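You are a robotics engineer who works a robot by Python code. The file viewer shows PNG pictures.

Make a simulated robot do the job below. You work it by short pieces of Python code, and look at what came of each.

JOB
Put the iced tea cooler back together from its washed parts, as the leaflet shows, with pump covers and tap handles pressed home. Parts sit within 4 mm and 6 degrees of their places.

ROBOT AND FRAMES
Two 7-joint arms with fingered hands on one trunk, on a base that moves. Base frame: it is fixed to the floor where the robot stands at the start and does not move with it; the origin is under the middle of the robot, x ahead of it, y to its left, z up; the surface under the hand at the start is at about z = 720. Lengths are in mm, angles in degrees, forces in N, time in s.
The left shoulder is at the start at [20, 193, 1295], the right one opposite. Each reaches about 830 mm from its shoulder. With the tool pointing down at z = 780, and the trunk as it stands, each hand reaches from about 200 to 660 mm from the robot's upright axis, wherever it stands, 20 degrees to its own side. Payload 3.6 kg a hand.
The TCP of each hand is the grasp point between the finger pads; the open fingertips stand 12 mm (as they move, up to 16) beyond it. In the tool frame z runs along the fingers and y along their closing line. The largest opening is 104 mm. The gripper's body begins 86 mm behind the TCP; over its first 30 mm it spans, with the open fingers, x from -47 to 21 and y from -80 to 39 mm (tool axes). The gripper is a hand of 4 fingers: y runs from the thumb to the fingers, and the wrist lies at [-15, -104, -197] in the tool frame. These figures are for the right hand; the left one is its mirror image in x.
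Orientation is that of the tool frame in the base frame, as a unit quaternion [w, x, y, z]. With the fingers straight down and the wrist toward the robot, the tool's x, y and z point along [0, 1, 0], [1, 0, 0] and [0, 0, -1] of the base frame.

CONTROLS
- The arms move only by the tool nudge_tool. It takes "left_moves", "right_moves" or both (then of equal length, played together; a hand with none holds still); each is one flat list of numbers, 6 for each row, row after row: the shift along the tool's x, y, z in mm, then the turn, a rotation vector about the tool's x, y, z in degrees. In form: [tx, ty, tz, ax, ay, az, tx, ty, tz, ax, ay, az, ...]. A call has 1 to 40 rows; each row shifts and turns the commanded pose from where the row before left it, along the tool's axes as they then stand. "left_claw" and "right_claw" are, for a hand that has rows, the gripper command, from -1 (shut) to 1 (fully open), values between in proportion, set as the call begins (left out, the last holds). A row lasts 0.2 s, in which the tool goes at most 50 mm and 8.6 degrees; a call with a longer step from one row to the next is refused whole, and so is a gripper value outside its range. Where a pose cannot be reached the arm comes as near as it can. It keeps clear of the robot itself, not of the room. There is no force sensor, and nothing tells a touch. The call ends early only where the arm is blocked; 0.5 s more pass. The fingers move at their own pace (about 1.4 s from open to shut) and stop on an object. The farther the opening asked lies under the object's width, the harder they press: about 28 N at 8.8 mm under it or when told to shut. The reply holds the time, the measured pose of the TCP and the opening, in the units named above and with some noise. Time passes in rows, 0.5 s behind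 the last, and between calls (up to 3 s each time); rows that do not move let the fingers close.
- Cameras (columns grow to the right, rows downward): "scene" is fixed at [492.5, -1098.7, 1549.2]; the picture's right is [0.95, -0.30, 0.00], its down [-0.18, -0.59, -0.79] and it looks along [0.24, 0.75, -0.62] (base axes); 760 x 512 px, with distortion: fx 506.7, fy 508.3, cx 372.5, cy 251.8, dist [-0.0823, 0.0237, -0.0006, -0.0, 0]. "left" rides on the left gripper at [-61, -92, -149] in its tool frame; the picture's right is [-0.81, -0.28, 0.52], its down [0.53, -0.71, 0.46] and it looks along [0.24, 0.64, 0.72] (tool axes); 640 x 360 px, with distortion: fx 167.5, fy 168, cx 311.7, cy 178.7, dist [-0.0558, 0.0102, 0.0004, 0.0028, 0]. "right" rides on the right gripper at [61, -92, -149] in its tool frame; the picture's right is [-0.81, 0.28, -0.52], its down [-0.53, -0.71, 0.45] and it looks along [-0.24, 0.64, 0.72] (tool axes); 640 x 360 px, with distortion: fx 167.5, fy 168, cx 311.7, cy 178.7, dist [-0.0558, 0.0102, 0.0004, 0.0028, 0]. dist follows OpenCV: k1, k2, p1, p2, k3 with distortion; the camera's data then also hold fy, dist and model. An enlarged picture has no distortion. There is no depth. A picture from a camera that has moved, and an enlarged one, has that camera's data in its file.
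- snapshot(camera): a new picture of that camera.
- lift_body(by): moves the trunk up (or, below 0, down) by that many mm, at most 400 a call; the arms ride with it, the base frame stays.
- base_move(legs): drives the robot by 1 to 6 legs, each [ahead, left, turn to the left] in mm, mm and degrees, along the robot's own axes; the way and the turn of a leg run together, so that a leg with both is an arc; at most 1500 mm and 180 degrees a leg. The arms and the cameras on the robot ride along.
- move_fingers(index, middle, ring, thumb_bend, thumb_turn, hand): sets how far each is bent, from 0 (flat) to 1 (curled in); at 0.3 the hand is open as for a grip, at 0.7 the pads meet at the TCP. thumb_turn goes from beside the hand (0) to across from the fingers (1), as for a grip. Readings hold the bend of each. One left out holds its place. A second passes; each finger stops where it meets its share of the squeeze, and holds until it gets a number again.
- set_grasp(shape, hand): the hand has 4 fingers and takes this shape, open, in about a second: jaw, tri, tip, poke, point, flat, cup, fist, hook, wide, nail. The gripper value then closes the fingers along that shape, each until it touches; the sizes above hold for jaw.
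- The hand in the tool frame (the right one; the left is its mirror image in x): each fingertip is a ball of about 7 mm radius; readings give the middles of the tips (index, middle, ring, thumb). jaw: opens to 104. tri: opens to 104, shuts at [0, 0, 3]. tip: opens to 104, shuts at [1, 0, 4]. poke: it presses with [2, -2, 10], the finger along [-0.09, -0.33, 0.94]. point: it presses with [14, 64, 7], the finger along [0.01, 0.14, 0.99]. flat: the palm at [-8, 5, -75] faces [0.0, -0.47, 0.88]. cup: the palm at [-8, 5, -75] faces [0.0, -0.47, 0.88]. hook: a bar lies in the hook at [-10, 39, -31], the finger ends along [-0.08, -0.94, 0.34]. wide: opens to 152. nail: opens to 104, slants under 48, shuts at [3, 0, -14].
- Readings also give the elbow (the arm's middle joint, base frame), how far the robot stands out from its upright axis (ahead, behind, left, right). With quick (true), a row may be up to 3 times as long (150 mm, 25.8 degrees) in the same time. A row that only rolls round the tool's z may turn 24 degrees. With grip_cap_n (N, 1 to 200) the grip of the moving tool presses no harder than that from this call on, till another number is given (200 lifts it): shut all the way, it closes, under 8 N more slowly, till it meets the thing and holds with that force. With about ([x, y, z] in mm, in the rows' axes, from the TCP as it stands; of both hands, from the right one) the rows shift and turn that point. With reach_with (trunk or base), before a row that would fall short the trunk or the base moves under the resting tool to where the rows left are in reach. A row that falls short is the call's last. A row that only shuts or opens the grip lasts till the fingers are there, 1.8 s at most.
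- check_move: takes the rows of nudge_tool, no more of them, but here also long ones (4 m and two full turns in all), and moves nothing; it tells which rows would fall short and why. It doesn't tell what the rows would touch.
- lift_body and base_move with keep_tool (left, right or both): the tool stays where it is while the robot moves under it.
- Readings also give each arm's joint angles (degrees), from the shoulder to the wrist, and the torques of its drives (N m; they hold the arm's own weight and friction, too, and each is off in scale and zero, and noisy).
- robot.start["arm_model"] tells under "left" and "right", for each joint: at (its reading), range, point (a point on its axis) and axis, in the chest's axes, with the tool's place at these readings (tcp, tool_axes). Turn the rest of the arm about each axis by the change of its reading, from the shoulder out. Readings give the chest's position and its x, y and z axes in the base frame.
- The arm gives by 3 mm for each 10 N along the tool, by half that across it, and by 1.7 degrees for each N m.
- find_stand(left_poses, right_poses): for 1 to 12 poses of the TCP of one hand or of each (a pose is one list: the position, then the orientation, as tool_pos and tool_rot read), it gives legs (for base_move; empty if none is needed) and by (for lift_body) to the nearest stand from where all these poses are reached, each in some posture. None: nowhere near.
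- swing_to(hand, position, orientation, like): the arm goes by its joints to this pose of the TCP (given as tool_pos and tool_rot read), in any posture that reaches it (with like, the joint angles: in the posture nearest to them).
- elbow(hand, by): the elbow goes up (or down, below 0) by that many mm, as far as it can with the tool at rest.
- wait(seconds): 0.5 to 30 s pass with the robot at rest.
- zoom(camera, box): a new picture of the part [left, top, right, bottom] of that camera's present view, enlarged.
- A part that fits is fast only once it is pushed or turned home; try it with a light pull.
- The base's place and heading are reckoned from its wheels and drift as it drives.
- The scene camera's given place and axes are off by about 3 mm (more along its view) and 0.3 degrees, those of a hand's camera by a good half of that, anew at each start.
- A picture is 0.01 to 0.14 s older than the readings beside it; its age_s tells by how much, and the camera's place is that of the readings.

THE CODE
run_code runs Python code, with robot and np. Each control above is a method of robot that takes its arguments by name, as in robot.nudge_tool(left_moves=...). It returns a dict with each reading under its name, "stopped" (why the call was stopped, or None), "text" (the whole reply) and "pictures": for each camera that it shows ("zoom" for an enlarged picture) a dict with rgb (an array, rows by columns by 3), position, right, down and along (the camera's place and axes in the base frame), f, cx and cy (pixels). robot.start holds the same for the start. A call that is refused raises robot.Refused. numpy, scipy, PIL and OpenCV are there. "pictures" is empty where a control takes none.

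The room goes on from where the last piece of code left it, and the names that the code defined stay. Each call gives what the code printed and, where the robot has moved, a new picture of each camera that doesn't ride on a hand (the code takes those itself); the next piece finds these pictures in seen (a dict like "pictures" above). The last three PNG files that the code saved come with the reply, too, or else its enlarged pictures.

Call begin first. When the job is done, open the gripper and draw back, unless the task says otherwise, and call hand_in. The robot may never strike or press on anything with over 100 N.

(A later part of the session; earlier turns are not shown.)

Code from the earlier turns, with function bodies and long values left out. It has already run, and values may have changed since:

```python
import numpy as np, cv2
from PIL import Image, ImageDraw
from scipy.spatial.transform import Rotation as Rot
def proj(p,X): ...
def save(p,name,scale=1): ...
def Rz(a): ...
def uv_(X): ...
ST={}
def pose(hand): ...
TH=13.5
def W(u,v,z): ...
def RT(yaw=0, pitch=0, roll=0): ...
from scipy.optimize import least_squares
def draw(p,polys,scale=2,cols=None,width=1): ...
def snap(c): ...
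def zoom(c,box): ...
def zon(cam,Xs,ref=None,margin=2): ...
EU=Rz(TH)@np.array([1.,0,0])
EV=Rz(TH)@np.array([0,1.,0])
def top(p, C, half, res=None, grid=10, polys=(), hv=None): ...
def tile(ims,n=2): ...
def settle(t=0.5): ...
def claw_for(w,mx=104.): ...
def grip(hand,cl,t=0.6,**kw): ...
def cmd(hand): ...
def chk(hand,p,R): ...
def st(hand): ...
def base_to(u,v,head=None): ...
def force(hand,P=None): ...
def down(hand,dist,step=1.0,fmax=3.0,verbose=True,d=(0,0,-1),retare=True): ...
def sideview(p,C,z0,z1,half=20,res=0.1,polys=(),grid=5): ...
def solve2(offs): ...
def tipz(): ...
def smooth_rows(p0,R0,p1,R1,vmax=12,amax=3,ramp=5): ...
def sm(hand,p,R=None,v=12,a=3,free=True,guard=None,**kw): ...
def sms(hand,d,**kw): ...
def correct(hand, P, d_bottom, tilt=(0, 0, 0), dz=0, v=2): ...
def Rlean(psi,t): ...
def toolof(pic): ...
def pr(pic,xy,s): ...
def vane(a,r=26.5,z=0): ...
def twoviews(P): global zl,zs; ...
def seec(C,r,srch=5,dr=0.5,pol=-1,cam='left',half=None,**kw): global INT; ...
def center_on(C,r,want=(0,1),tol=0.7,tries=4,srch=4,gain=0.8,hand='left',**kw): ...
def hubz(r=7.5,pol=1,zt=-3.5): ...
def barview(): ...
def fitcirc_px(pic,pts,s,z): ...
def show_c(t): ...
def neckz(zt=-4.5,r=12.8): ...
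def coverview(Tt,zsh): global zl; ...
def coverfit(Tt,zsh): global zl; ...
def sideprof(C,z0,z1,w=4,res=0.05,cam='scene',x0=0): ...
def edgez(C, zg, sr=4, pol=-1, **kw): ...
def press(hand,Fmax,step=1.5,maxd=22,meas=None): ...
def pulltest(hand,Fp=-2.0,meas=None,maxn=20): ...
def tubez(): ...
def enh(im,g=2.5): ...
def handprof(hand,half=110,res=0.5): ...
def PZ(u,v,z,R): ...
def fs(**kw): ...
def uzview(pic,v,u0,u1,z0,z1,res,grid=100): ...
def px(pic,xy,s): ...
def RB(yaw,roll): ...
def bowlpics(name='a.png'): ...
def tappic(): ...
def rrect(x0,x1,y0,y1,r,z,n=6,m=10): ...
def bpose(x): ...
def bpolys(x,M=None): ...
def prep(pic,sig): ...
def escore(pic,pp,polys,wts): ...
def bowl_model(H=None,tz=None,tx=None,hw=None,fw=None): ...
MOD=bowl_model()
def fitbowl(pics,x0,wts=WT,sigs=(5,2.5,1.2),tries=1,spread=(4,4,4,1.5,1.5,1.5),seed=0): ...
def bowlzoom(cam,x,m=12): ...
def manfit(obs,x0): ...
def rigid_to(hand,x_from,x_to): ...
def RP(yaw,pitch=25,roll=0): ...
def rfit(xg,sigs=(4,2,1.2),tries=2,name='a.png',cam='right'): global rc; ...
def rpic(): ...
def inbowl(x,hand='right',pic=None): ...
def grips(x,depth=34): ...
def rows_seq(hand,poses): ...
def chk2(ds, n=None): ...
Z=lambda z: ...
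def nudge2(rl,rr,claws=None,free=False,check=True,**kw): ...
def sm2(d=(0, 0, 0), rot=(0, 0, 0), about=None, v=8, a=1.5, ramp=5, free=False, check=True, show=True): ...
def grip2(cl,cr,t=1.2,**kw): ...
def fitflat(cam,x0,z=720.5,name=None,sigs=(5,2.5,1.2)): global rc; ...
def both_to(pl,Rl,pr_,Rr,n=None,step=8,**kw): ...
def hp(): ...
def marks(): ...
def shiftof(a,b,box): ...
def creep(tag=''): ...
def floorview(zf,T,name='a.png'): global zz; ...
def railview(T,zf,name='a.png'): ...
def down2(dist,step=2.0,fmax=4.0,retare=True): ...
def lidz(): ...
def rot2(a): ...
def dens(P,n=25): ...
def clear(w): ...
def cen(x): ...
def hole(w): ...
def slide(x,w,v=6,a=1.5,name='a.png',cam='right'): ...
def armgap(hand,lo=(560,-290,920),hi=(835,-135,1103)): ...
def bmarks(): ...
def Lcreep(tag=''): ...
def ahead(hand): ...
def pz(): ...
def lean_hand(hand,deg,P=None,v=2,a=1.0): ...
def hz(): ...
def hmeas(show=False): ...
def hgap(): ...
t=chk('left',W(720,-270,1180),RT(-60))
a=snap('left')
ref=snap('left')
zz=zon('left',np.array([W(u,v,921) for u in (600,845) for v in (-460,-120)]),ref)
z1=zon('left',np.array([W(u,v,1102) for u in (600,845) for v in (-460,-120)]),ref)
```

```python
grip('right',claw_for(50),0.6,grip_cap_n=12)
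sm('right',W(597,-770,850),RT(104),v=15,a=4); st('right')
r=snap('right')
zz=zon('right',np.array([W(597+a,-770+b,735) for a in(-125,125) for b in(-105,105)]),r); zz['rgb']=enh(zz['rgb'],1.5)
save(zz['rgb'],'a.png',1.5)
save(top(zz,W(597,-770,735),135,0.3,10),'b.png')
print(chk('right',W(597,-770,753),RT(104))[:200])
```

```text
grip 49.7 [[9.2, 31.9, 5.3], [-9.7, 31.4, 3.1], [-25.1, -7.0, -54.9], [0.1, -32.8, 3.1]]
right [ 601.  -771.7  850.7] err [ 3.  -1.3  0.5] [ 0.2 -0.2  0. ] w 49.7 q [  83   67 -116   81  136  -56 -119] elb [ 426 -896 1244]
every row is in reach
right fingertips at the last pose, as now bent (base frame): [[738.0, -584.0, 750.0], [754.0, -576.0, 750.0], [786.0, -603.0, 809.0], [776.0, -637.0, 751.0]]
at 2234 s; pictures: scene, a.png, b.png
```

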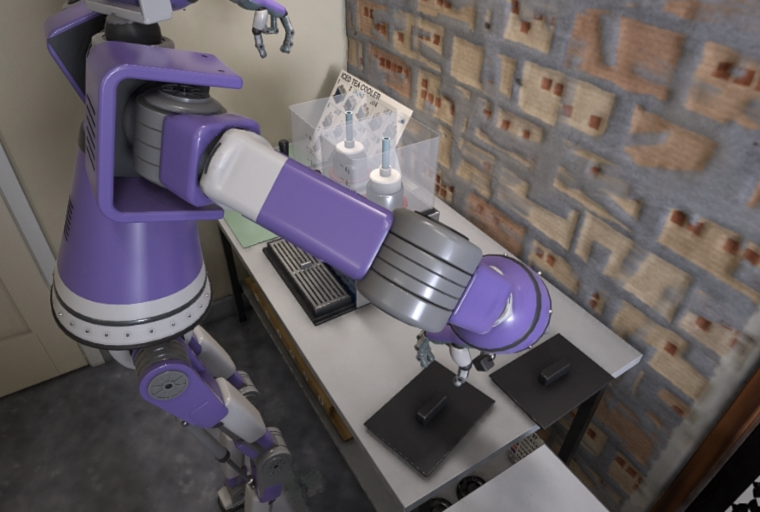

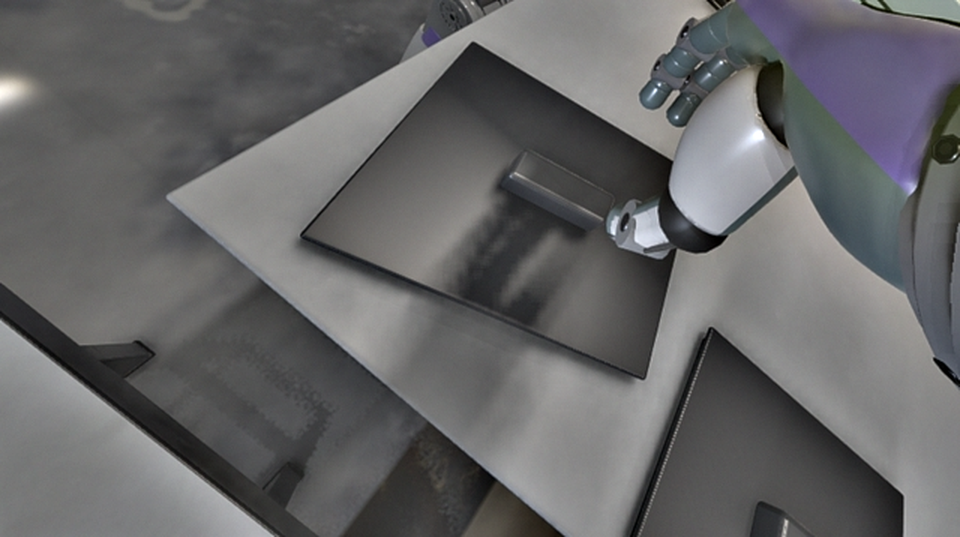

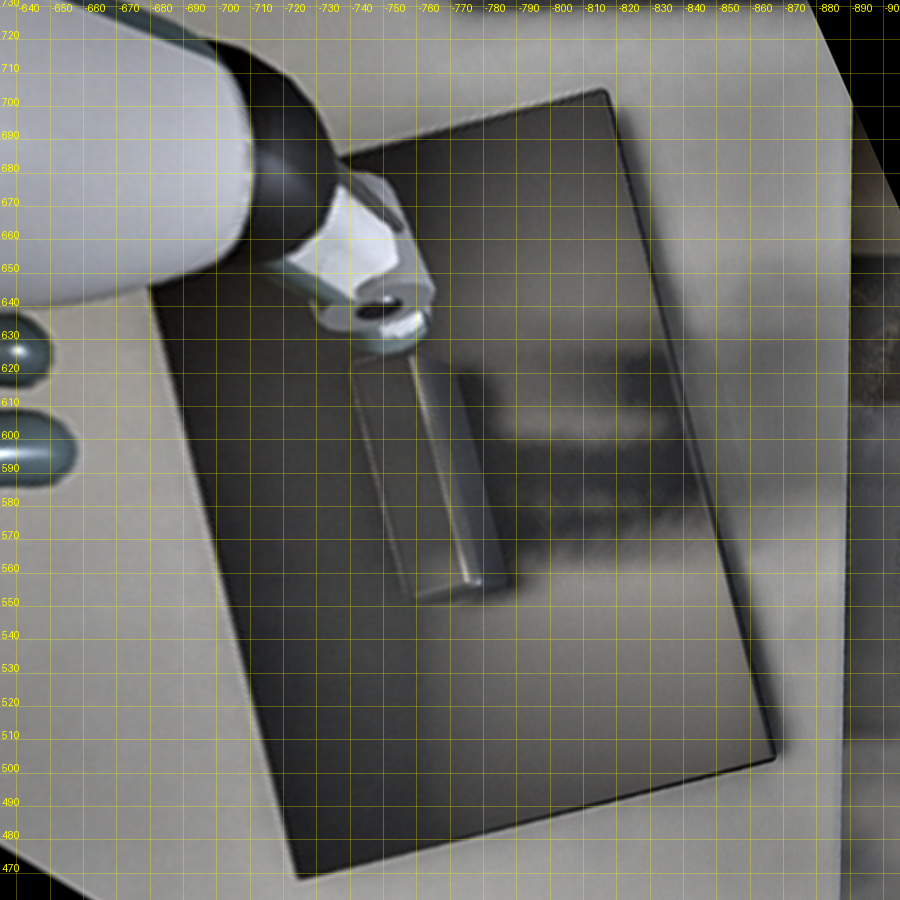

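```python
Rl1=RT(104.2); L1=W(586.5,-769.7,0)
sm('right',L1+Z(790),Rl1,v=10); st('right')
r=snap('right'); zz=zon('right',np.array([L1+W(a,b,735) for a in(-125,125) for b in(-105,105)]),r); zz['rgb']=enh(zz['rgb'],1.5)
save(top(zz,L1+Z(734),135,0.3,10),'b.png')
sm('right',L1+Z(756),Rl1,v=6); down('right',5,step=1.25,fmax=3); st('right')
zz=zon('right',np.array([L1+W(a,b,745) for a in(-50,50) for b in(-40,40)])); save(enh(zz['rgb'],1.5),'a.png',1.5)
```

```text
right [ 586.8 -770.2  792.8] err [ 0.3 -0.4  2.2] [-0.1 -0.   0.3] w 49.7 q [  75   61 -117   73  141  -52 -126] elb [ 447 -881 1210]
  cmd z 754.8 z 754.7 err [ 0.7  0.7 -0.1] F [ 0.2  0.3 -0.5]
  cmd z 753.6 z 753.6 err [ 1.4 -0.8  0. ] F [ 0.   0.5 -0.9]
  cmd z 752.3 z 753.3 err [0.3 0.2 1. ] F [ 0.3 -0.1  0.4]
  cmd z 751.1 z 752.0 err [0.7 0.4 0.9] F [0.3 0.3 1.5]
right [ 587.2 -769.2  752. ] err [0.7 0.4 0.9] [-0.1 -0.   0.3] w 49.7 q [  66   56 -110   63  142  -53 -131] elb [ 449 -865 1178]
at 2242 s; pictures: scene, b.png, a.png
```

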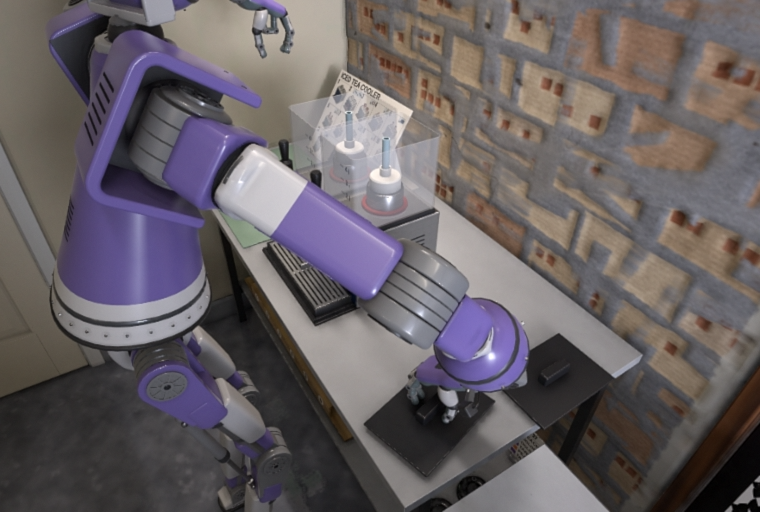

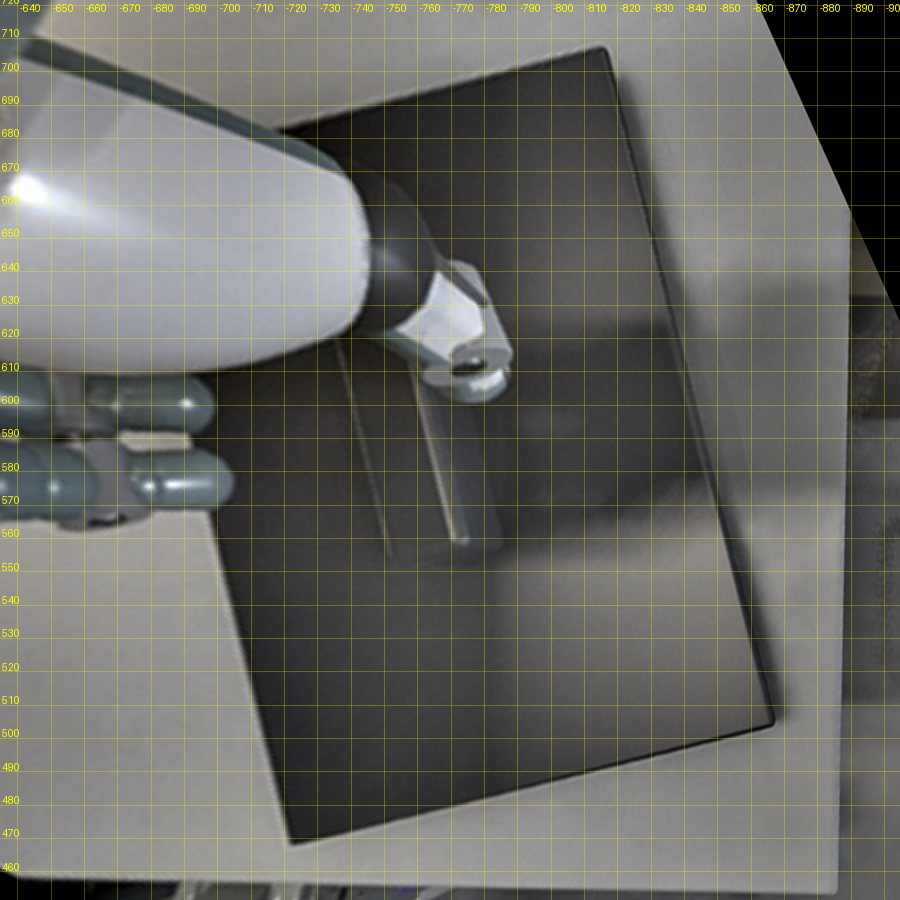

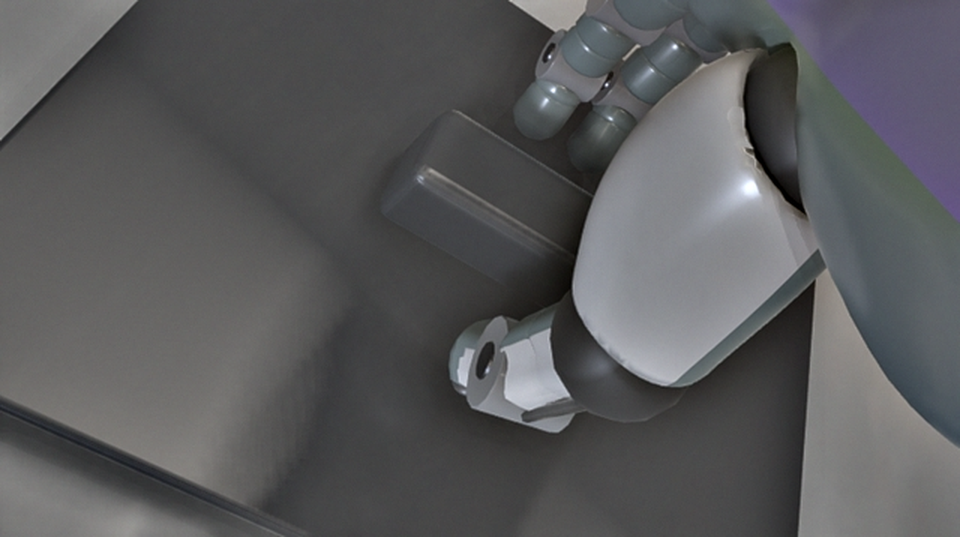

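```python
down('right',2.5,step=1.25,fmax=4,retare=False)
grip('right',claw_for(30),0.6,grip_cap_n=12); grip('right',-1,1.4,grip_cap_n=12)
def lz(): 
    z=zoom('right',[130,130,400,300]); return enh(z['rgb'],1.5)
i0=lz(); p,R=cmd('right'); sm('right',p+Z(8),R,v=3); settle(1.0); i1=lz(); settle(2.5); i2=lz()
print(ST['right_gripper_width'],ST['right_fingertips'])
save(tile([i0,i1,i2],2),'a.png'); st('right')
save(enh(snap('right')['rgb'],1.5),'b.png',1.5)
```

```text
cmd z 749.8 z 750.8 err [ 0.5 -0.6  1. ] F [0.1 0.1 0.9]
  cmd z 748.6 z 749.4 err [1.1 1.5 0.8] F [-0.   0.4  0.9]
grip 29.7 [[8.5, 22.0, 3.9], [-9.3, 21.7, 3.9], [-25.1, -7.0, -54.9], [-0.8, -22.9, 3.2]]
grip 15.9 [[8.8, 13.5, 4.4], [-9.2, 13.7, 4.2], [-25.5, -5.3, -64.9], [-0.6, -18.0, 3.4]]
16.4 [[8.8, 13.5, 4.4], [-9.2, 13.7, 4.2], [-25.5, -4.2, -66.6], [-0.6, -18.0, 3.4]]
right [ 586.8 -768.7  757.3] err [0.2 0.8 0.6] [-0.1 -0.   0.2] w 16.4 q [  65   57 -106   64  139  -54 -129] elb [ 441 -870 1176]
at 2253 s; pictures: scene, a.png, b.png
```

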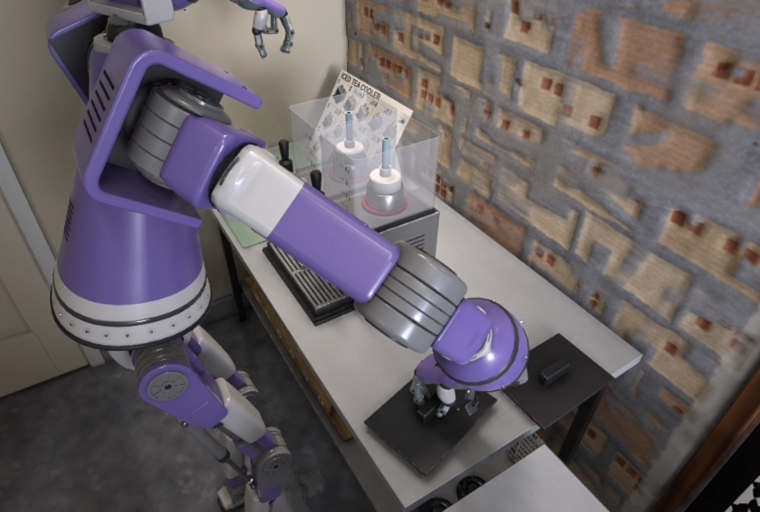

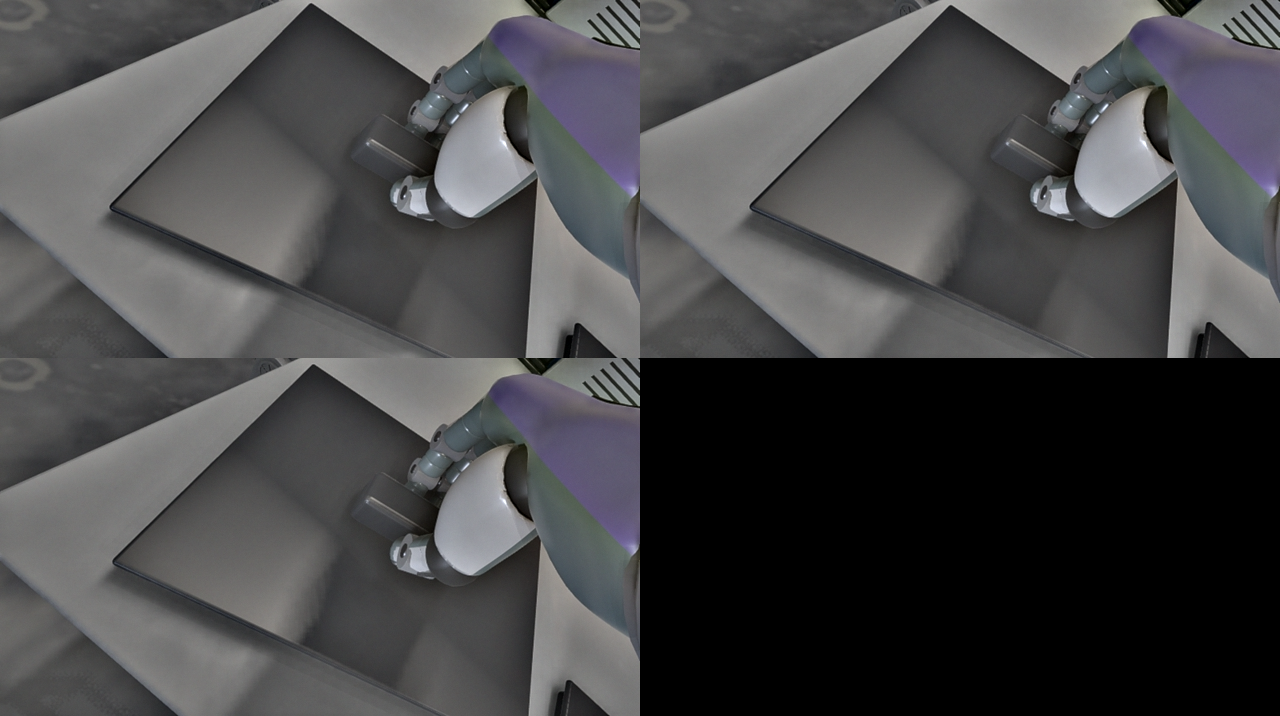

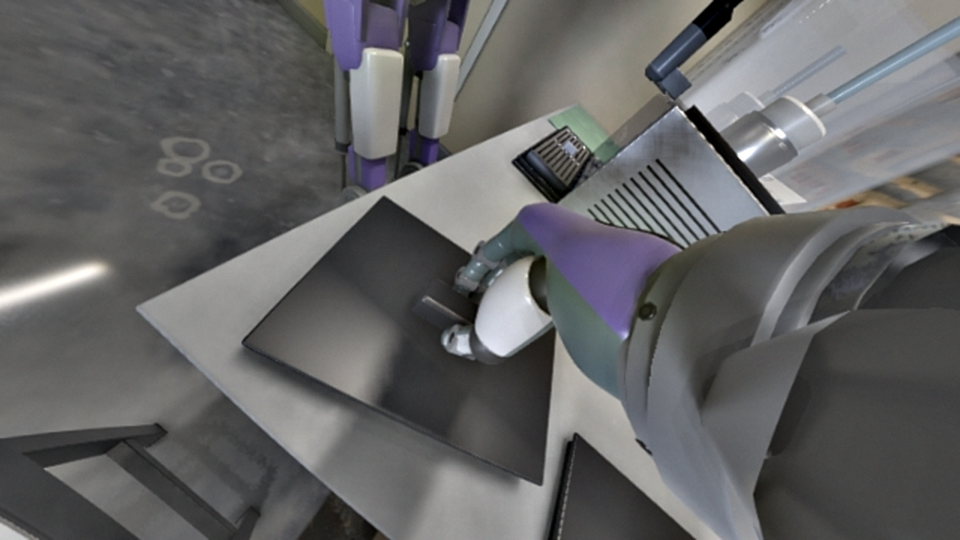

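```python
def rect(a,b,z=0,n=40):
    c=[(-a,-b),(a,-b),(a,b),(-a,b)]; return np.array([np.r_[np.array(c[i])+(np.array(c[(i+1)%4])-np.array(c[i]))*t,z] for i in range(4) for t in np.linspace(0,1,n,endpoint=False)]+[np.r_[c[0],z]])
LIDM=rect(105,75)
def lpolys(x): C,Rb=bpose(x); return [C+LIDM@Rb.T]
def edgefit(pics,x0,model,it=4,srch=(14,8,4,3),wprior=None,mask=None):
    # normal search for the strongest edge + robust least squares
    x=np.array(x0,float); G=[cv2.GaussianBlur(p['rgb'].astype(np.float32).mean(2),(0,0),1.0) for p in pics]
    for k in range(it):
        obs=[]
        for p,g in zip(pics,G):
            C,Rb=bpose(x); P=C+model@Rb.T; q=proj(p,P); t=np.roll(q,-1,0)-np.roll(q,1,0); t/=np.linalg.norm(t,axis=1)[:,None]+1e-9; n=np.c_[-t[:,1],t[:,0]]
            s=np.arange(-srch[k],srch[k]+.01,0.25); Q=(q[:,None]+n[:,None]*s[None,:,None]).astype(np.float32)
            ok=(Q[...,0].min(1)>2)&(Q[...,1].min(1)>2)&(Q[...,0].max(1)<g.shape[1]-3)&(Q[...,1].max(1)<g.shape[0]-3)
            v=cv2.remap(g,Q[...,0],Q[...,1],cv2.INTER_LINEAR); d=np.abs(np.gradient(np.log(v+12),axis=1)); j=d.argmax(1); w=d.max(1); ok&=w>0.008
            if mask is not None: ok&=mask(p,P)
            obs.append((p,np.where(ok)[0],(q+n*s[j][:,None])[ok],n[ok]))
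        def res(y):
            C,Rb=bpose(y); r=[((proj(p,C+model[i]@Rb.T)-e)*n).sum(1) for p,i,e,n in obs if len(i)]
            return np.r_[np.concatenate(r),(y-np.array(x0))*(wprior if wprior is not None else 0.02)]
        s_=least_squares(res,x,loss='cauchy',f_scale=max(0.6,srch[k]/6)); x=s_.x
    r=s_.fun[:-6]; return x,int((np.abs(r)<1).sum()),len(r)
def inhand(x,pic):
    p,R=toolof(pic); C,Rb=bpose(x); return R.T@(C-p),R.T@Rb
def fromhand(IH,hand='right',pr=None):
    p,R=pr or pose(hand); C=p+R@IH[0]; Rb=R@IH[1]; return np.r_[uv_(C),np.degrees(Rot.from_matrix(Rz(-TH)@Rb).as_rotvec())]
def lidfit(x0=None,name=None):
    global IH,lp
    lp=zoom('right',[140,120,400,340])
    if x0 is None: x0=fromhand(IH,pr=toolof(lp))
    x,a,b=edgefit([lp],x0,LIDM); IH=inhand(x,lp)
    print('t',round(ST['clock']),'lid',np.round(x,1).tolist(),a,b,'in hand',np.round(IH[0],1),'normal',np.round(IH[1][:,2]*57.3,1)[:2])
    if name: save(draw(lp,lpolys(x),2),name)
    return x
xl=lidfit([587.6,-771,742,0,0,14],'a.png')
for k in range(3): settle(3.0); xl=lidfit()
```

```text
t 2253 lid [587.4, -770.1, 739.2, -0.8, -1.8, 12.7] 117 153 in hand [-0.7  0.2 16.4] normal [1.7 1. ]
t 2256 lid [587.7, -770.5, 739.5, -0.0, -0.9, 14.1] 118 151 in hand [-0.8 -0.2 16.1] normal [1.  0.1]
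t 2259 lid [587.3, -770.6, 739.6, -0.1, -0.8, 13.7] 116 151 in hand [-0.5 -0.2 16.1] normal [0.8 0.1]
t 2262 lid [587.4, -770.6, 739.6, -0.1, -0.7, 13.7] 118 151 in hand [-0.5 -0.2 16. ] normal [0.8 0.1]
at 2262 s; pictures: scene, a.png
```

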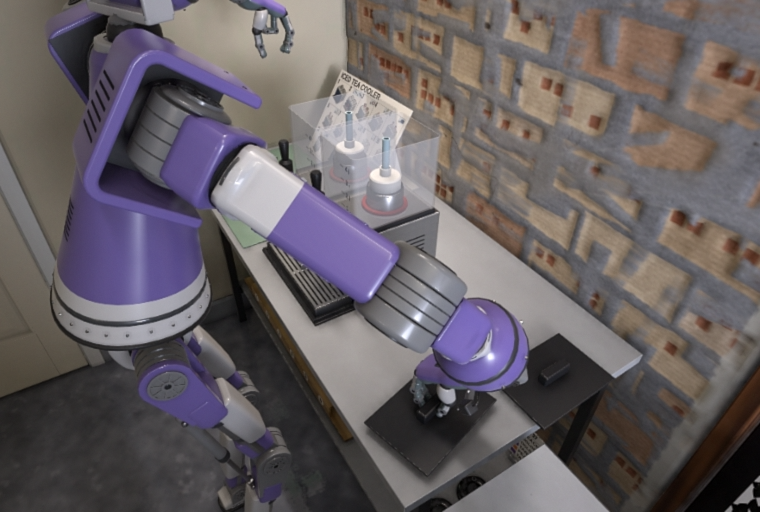

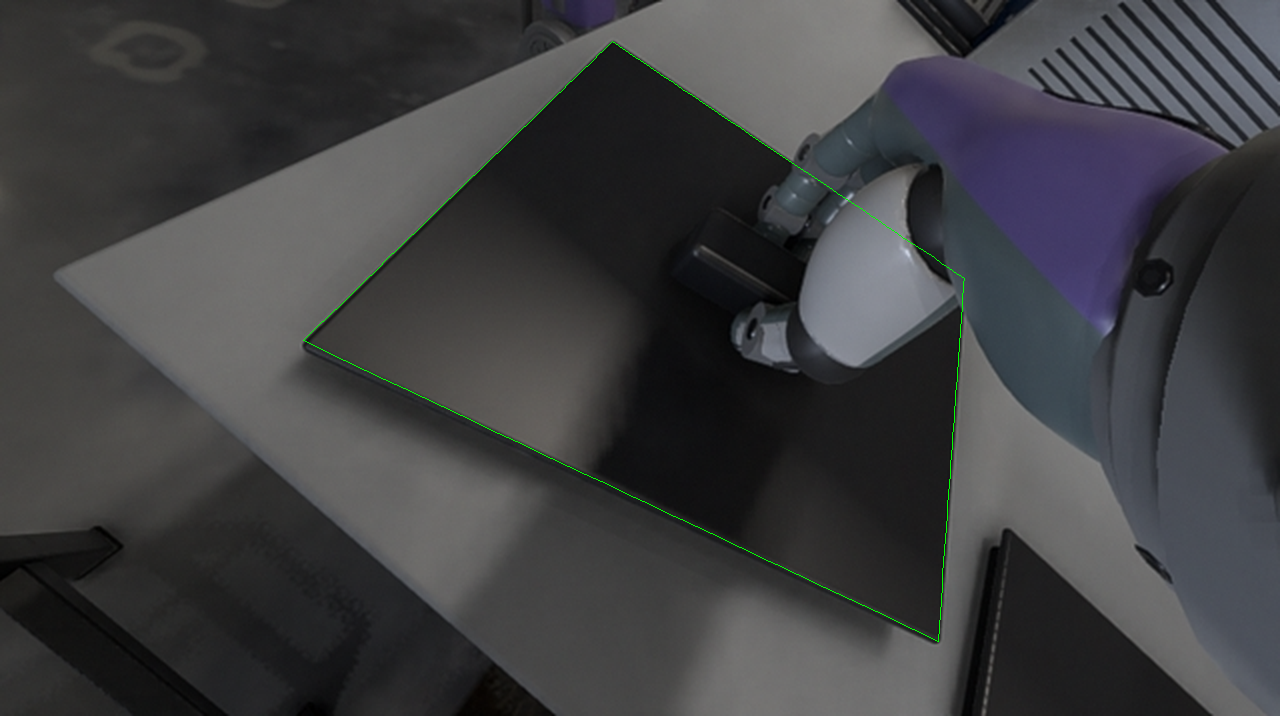

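```python
LOBS=(W(690,-5,1040),RT(-55,33))
for p_,R_ in [(W(660,20,1130),RT(-25,15)),LOBS]:
    t=chk('left',p_,R_)
    if 'every row' not in t: print(t[:300]); break
    sm('left',p_,R_,v=15,a=4); st('left')
a=snap('left'); print('cam',uv_(a['position'])); save(enh(a['rgb'],1.3),'a.png',1.5)
print(chk('right',W(640,-680,900),RT(95))[:200]); print(chk('right',W(700,-600,1165),RT(89))[:200]); print(chk('right',W(727,-212,1165),RT(89))[:200])
xl=lidfit()
```

```text
left [ 659.    20.7 1129.5] err [-0.7  0.5 -0.4] [-0.2  0.1  0.1] w 41.5 q [ 115  106 -101  106  114  -47  -34] elb [ 242   72 1278]
left hand would fall short: row 5 (row 5: joint 3, 5 at its end (1 is at the shoulder); short by 20.0 mm and 7.0 degrees; another posture of the arm reaches the last pose; with reach_with the robot looks for a place from which the rows are in reach)
left fingertips at the last pose, as now bent (bas
cam [ 518.5   22.1 1252.3]
every row is in reach
right fingertips at the last pose, as now bent (base frame): [[769.0, -502.0, 897.0], [786.0, -496.0, 897.0], [807.0, -507.0, 966.0], [788.0, -529.0, 897.0]]
every row is in reach
right fingertips at the last pose, as now bent (base frame): [[809.0, -409.0, 1162.0], [827.0, -405.0, 1162.0], [846.0, -419.0, 1231.0], [825.0, -439.0, 1162.0]]
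every row is in reach
right fingertips at the last pose, as now bent (base frame): [[745.0, -26.0, 1163.0], [763.0, -22.0, 1163.0], [782.0, -35.0, 1232.0], [761.0, -55.0, 1163.0]]
t 2266 lid [587.2, -771.3, 740.1, -0.0, -0.6, 13.8] 116 151 in hand [-0.5 -0.1 16. ] normal [0.7 0.1]
at 2266 s; pictures: scene, a.png
```

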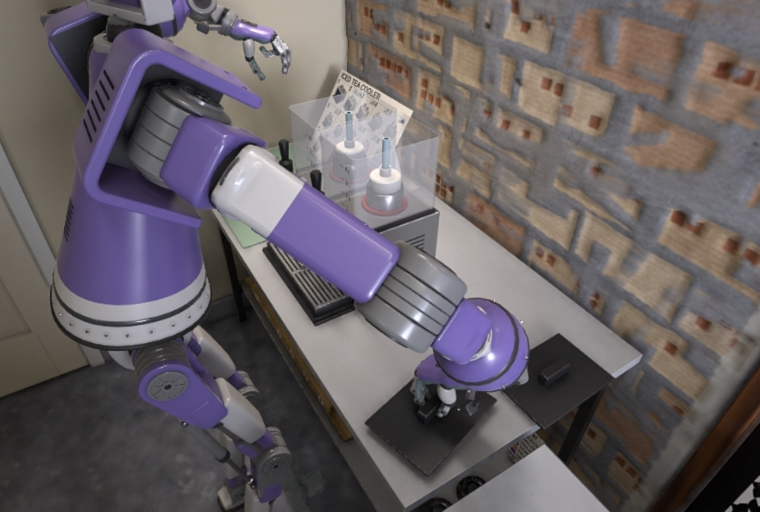

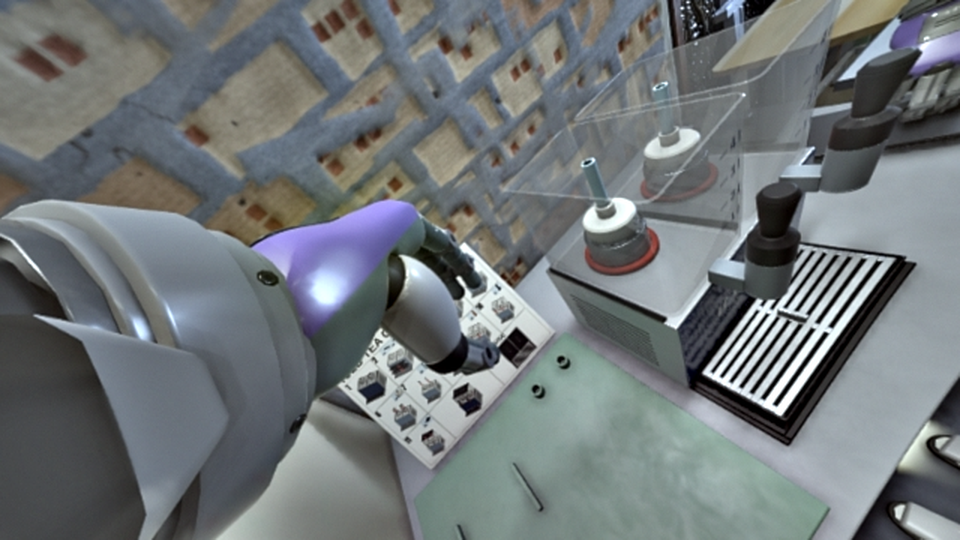

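```python
LOBS=(W(660,0,1025),RT(-25,15))
t=chk('left',*LOBS); print(t[:150])
if 'every row' in t: sm('left',*LOBS,v=12,a=4); st('left')
a=snap('left'); print('cam',uv_(a['position']))
sm('right',W(600,-750,800),RT(101),v=8,a=1.5); xl=lidfit()
sm('right',W(650,-660,950),RT(92),v=11,a=2); xl=lidfit(); st('right')
sm('right',W(715,-600,1165),RT(89),v=11,a=2); xl=lidfit(name='b.png'); st('right')
save(enh(snap('left')['rgb'],1.3),'a.png',1.5)
```

```text
every row is in reach
left fingertips at the last pose, as now bent (base frame): [[668.0, 141.0, 1028.0], [672.0, 158.0, 1028.0], [626.0, 185.0, 1077
left [ 660.3    0.9 1024.8] err [ 0.2  0.7 -0.2] [-0.2 -0.1  0.1] w 41.5 q [ 112  104 -119  107  118  -27  -45] elb [ 253   74 1276]
cam [ 518.4    1.7 1146.5]
t 2271 lid [603.2, -752.6, 784.6, -0.4, -0.2, 10.5] 118 150 in hand [-1.1 -1.5 15.3] normal [-0.1  0.3]
t 2276 lid [650.6, -663.0, 934.2, -0.2, 0.2, 1.4] 119 153 in hand [-1.3 -1.3 15.2] normal [-0.1  0.2]
right [ 650.7 -659.   950.3] err [0.7 0.9 0.3] [-0.1  0.1  0.1] w 16.9 q [  93   66 -108  100  122  -51  -78] elb [ 442 -894 1270]
t 2282 lid [715.9, -601.6, 1149.9, -0.1, -0.2, -1.5] 125 153 in hand [-1.  -1.5 15.3] normal [0.2 0. ]
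right [ 714.9 -600.5 1165.9] err [-0.1 -0.4  0.8] [-0.1  0.   0. ] w 16.9 q [ 118   56 -101   96  129  -69  -55] elb [ 485 -863 1349]
at 2282 s; pictures: scene, b.png, a.png
```

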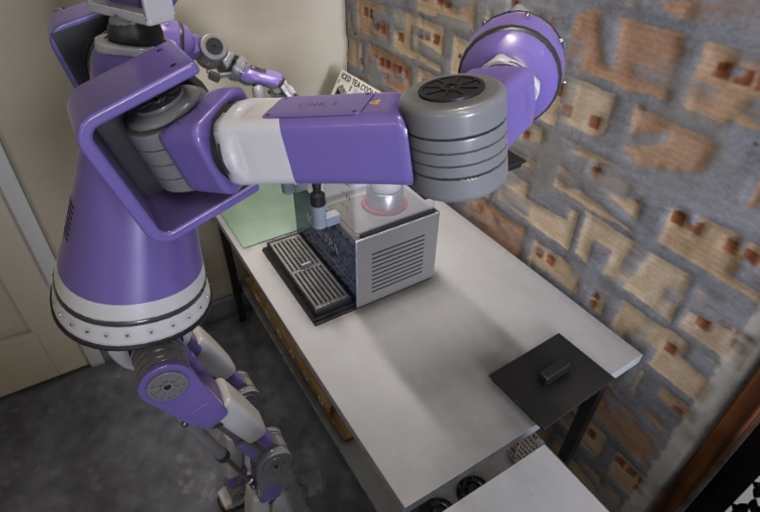

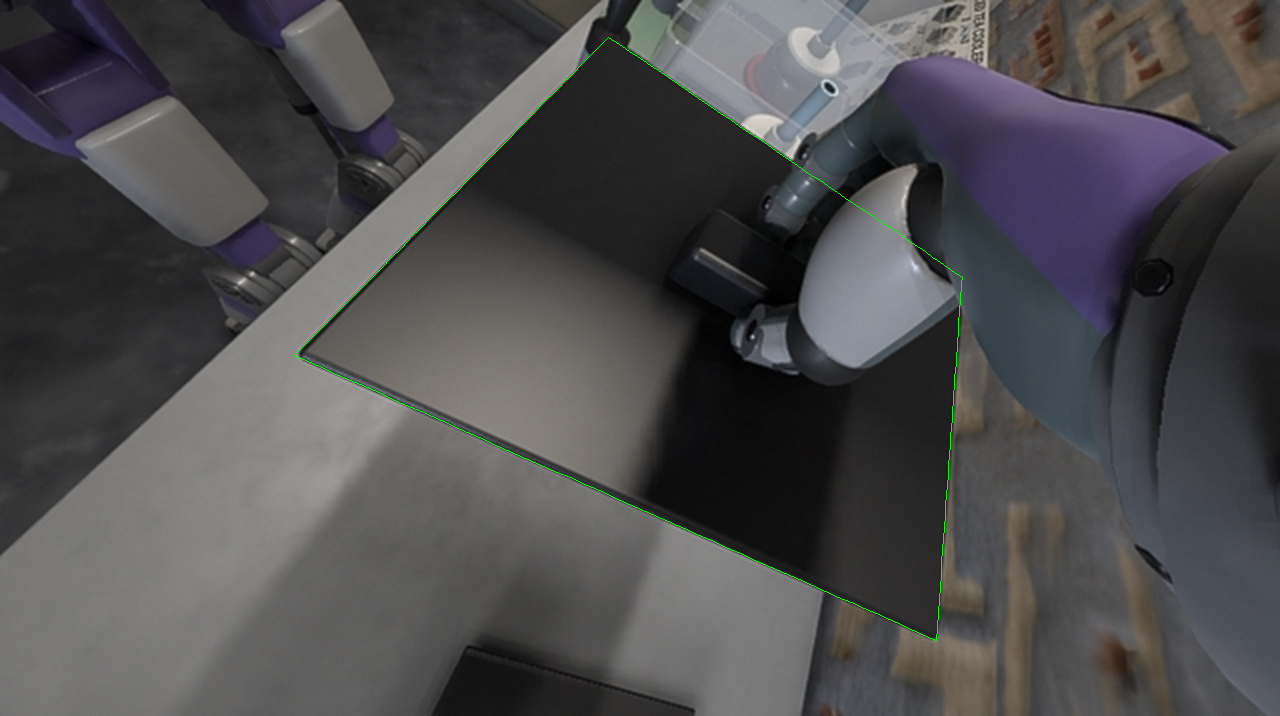

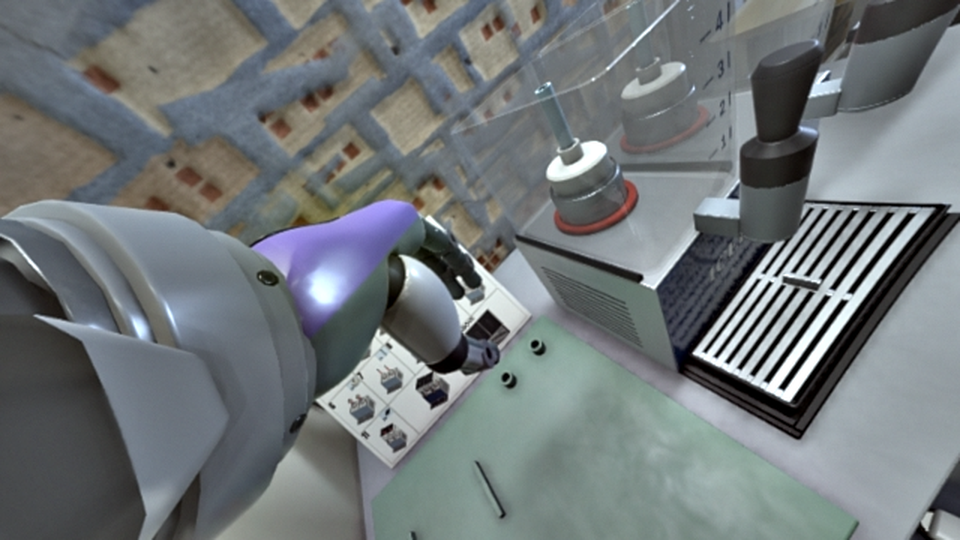

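```python
def campred(hand,p,R):
    ref=snap(hand) if hand+'_ref' not in globals() else globals()[hand+'_ref']; globals()[hand+'_ref']=ref
    p0,R0=toolof(ref); q=dict(ref); D=R@R0.T
    q['position']=p+D@(ref['position']-p0)
    for k in ('right','down','along'): q[k]=D@np.array(ref[k])
    return q
RIM=np.array([W(u,v,z_) for u,v in ((622,-139),(622,-289),(831,-139),(831,-289)) for z_ in (1102,1130)])
for pos,ang in [((660,0,1060),(-35,20,0)),((660,0,1060),(-40,20,0)),((660,20,1060),(-25,30,0)),((640,0,1060),(-30,25,0)),((640,0,1070),(-45,20,0)),((640,0,1080),(-50,15,0)),((640,20,1100),(-40,15,0)),((640,0,1060),(-25,20,15)),((640,0,1060),(-25,20,-15))]:
    p_,R_=W(*pos),RT(*ang); q=campred('left',p_,R_); px=proj(q,RIM); t=chk('left',p_,R_)
    print(pos,ang,'ok' if 'every row' in t else t[:90],np.round(uv_(q['position'])),px.min(0).round(),px.max(0).round())
```

```text
(660, 0, 1060) (-35, 20, 0) ok [ 514.   30. 1171.] [291.   9.] [442. 124.]
(660, 0, 1060) (-40, 20, 0) ok [ 517.   43. 1171.] [284.  21.] [423. 129.]
(660, 20, 1060) (-25, 30, 0) ok [ 495.   32. 1146.] [324.  -7.] [497. 122.]
(640, 0, 1060) (-30, 25, 0) ok [ 484.   22. 1159.] [301.  18.] [446. 127.]
(640, 0, 1070) (-45, 20, 0) ok [ 501.   55. 1181.] [275.  46.] [396. 140.]
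(640, 0, 1080) (-50, 15, 0) ok [ 513.   59. 1203.] [265.  49.] [381. 143.]
(640, 20, 1100) (-40, 15, 0) ok [ 505.   56. 1223.] [291.  41.] [418. 132.]
(640, 0, 1060) (-25, 20, 15) ok [ 479.  -20. 1152.] [292. -69.] [441. 114.]
(640, 0, 1060) (-25, 20, -15) ok [ 504.   32. 1183.] [313.  52.] [481. 120.]
at 2282 s; pictures: scene
```

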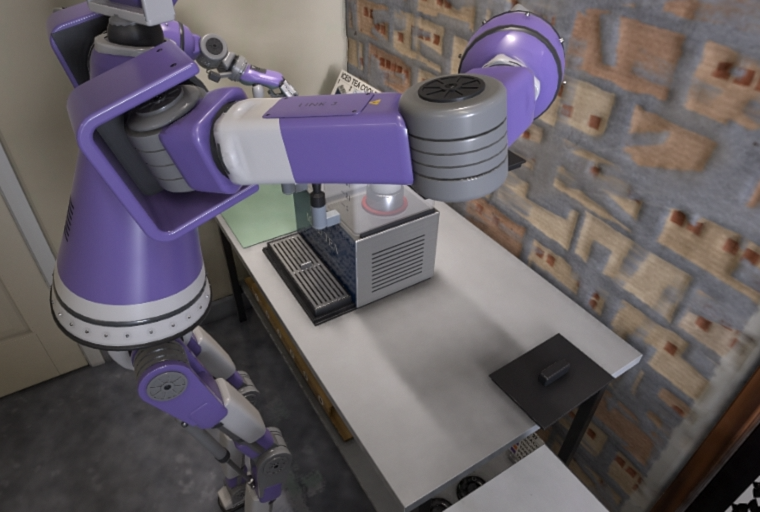

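```python
LOBS=(W(640,0,1015),RT(-30,25,-12))
t=chk('left',*LOBS); print(t[:150]); assert 'every row' in t
sm('left',*LOBS,v=10,a=3); st('left')
sm('right',W(727,-440,1165),RT(89.5),v=11,a=2); xl=lidfit(); st('right')
XB=[np.array([742.5,-213.5,920.8,0,0,-0.9]),np.array([740,-374,920.8,0,0,-0.7])]
def rimpts(x,m=0): C,Rb=bpose(x); return C+MOD['rim']@Rb.T
rl=zon('left',np.vstack([rimpts(XB[0])+Z(25),rimpts(XB[0])-Z(15)]),margin=6); rr=zon('right',rimpts(XB[0]),margin=8)
print('cam',uv_(rl['position']))
e=dict(rl); e['rgb']=enh(rl['rgb'],2); save(draw(e,[rimpts(XB[0])],2),'a.png')
e=dict(rr); e['rgb']=enh(rr['rgb'],2); save(draw(e,[rimpts(XB[0])],2),'b.png')
save(top(e,W(727,-213,1101.7),125,0.3,10,hv=95),'c.png'); print(MOD['rim'].min(0),MOD['rim'].max(0))
```

```text
every row is in reach
left fingertips at the last pose, as now bent (base frame): [[647.0, 136.0, 1024.0], [652.0, 152.0, 1021.0], [603.0, 193.0, 1055
left [ 640.3    2.5 1013.5] err [ 0.2  2.1 -1.2] [ 0.  -0.4  0.2] w 41.5 q [ 129  108 -138   96  150  -40  -75] elb [ 241   69 1244]
t 2288 lid [727.8, -442.2, 1150.3, -0.3, -1.9, -2.8] 115 151 in hand [-0.5 -0.7 15.3] normal [1.7 0.6]
right [ 727.3 -440.4 1166.8] err [ 0.2 -0.4  1.6] [ 0.3 -0.1 -0.3] w 17.2 q [ 117   34 -101   92  126  -57  -40] elb [ 559 -772 1367]
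cam [ 493.8   43.6 1121.4]
Traceback (most recent call last):
  File "code313", line 12, in <module>
    save(top(e,W(727,-213,1101.7),125,0.3,10,hv=95),'c.png'); print(MOD['rim'].min(0),MOD['rim'].max(0))
         ~~~^^^^^^^^^^^^^^^^^^^^^^^^^^^^^^^^^^^^^^^
TypeError: rect() takes from 2 to 4 positional arguments but 7 were given
at 2289 s; pictures: scene, a.png, b.png
```

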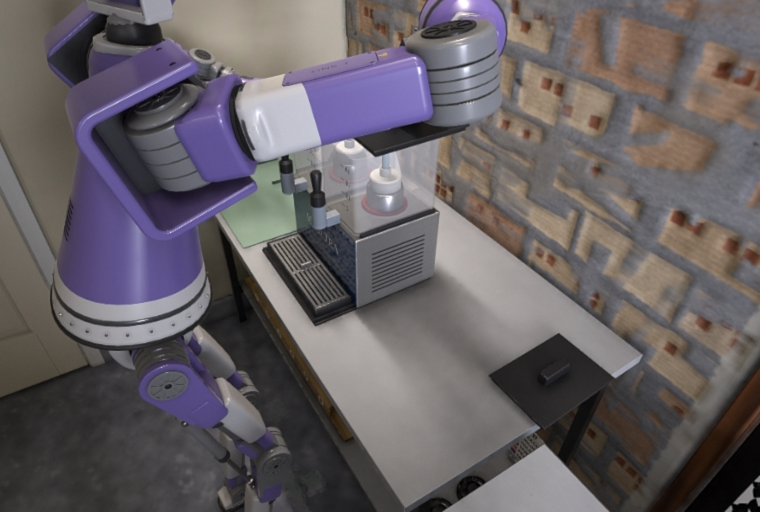

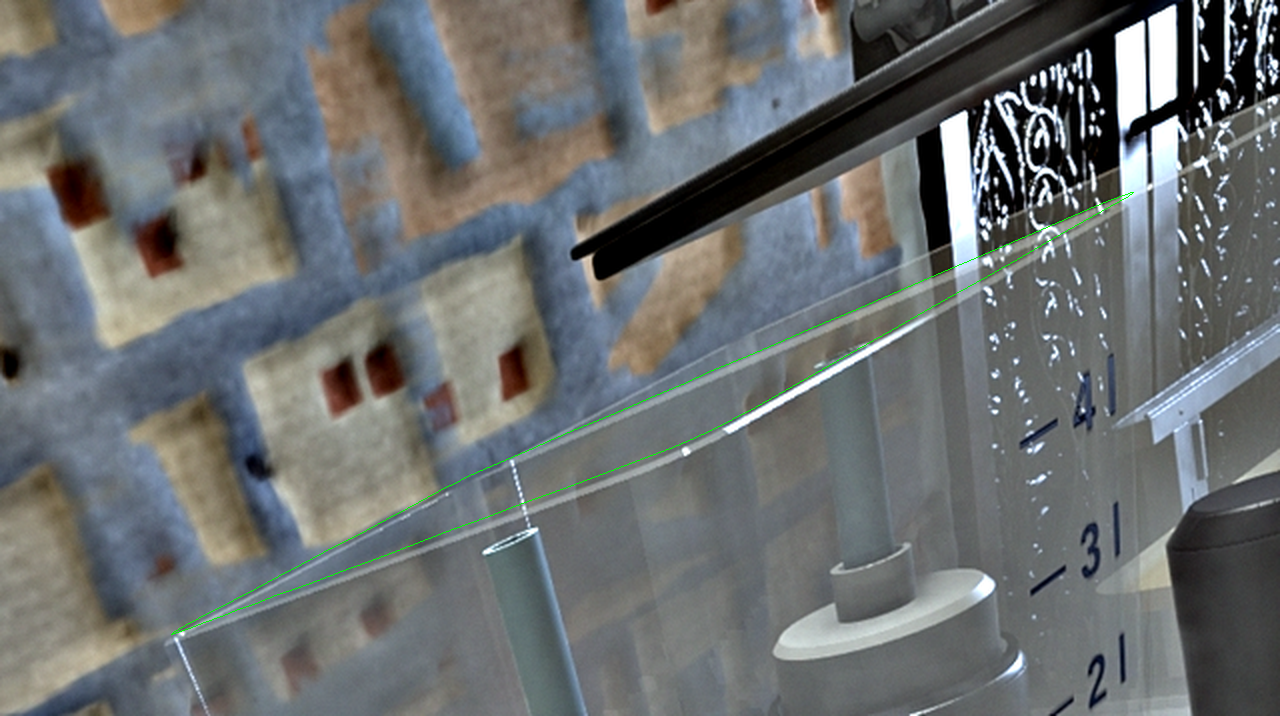

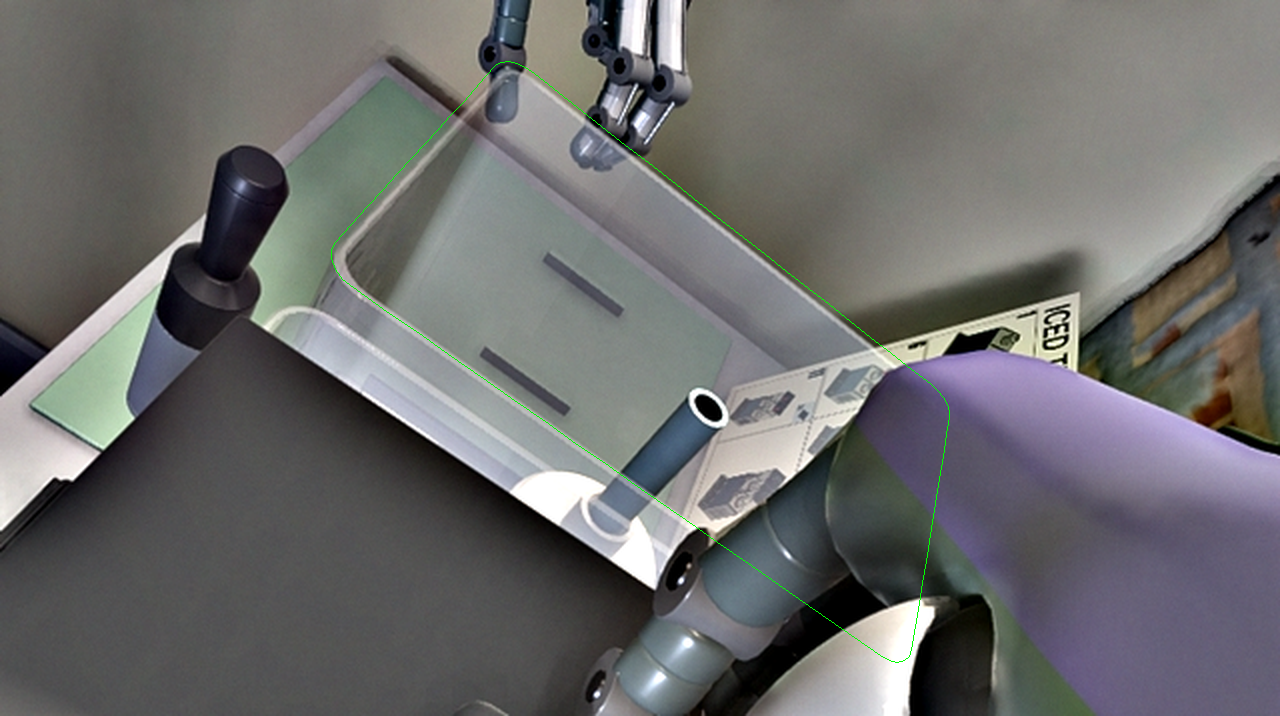

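```python
lrect=rect
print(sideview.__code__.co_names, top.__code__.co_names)
def planeview(p,O,ax,ay,xr,yr,res,grid,polys=()):
    # picture of the plane O + x*ax + y*ay; x runs xr[0]->xr[1] left to right, y runs yr[0]->yr[1] top to bottom
    nx=int(abs(xr[1]-xr[0])/res); ny=int(abs(yr[1]-yr[0])/res); sx=np.sign(xr[1]-xr[0]); sy=np.sign(yr[1]-yr[0])
    xs=xr[0]+sx*res*np.arange(nx); ys=yr[0]+sy*res*np.arange(ny)
    P=O+xs[None,:,None]*ax+ys[:,None,None]*ay; q=proj(p,P.reshape(-1,3)).reshape(ny,nx,2).astype(np.float32)
    im=Image.fromarray(cv2.remap(p['rgb'],q[...,0],q[...,1],cv2.INTER_CUBIC)); d=ImageDraw.Draw(im,'RGBA')
    for x in np.arange(np.ceil(min(xr)/grid)*grid,max(xr),grid):
        i=(x-xr[0])*sx/res; d.line([i,0,i,ny],fill=(255,255,0,60)); d.text((i+2,0),'%g'%x,fill=(255,255,0,255))
    for y in np.arange(np.ceil(min(yr)/grid)*grid,max(yr),grid):
        j=(y-yr[0])*sy/res; d.line([0,j,nx,j],fill=(255,255,0,60)); d.text((0,j-11),'%g'%y,fill=(255,255,0,255))
    for k,Q in enumerate(polys):
        Q=np.atleast_2d(Q)-O; d.line([((a@ax-xr[0])*sx/res,(a@ay-yr[0])*sy/res) for a in Q],fill=['#00ff00','#ff00ff','#00ffff'][k%3])
    return np.array(im)
def top(p,C,half,res,grid,polys=(),hv=None):
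    c=uv_(C); hv=hv or half
    return planeview(p,Z(C[2]),EV,EU,(c[1]+hv,c[1]-hv),(c[0]+half,c[0]-half),res,grid,polys)
e=dict(rr); e['rgb']=enh(rr['rgb'],2)
save(top(e,W(727,-213,1101.7),125,0.28,10,hv=100),'c.png'); print(MOD['rim'].min(0),MOD['rim'].max(0))
```

```text
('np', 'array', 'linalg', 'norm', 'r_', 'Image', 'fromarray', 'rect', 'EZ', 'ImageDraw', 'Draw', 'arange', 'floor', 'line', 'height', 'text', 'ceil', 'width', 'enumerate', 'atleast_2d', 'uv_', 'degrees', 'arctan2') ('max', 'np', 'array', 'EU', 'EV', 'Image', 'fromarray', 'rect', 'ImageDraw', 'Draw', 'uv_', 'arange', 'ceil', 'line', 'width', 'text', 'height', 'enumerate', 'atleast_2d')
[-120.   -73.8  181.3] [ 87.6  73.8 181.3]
at 2289 s; pictures: c.png
```

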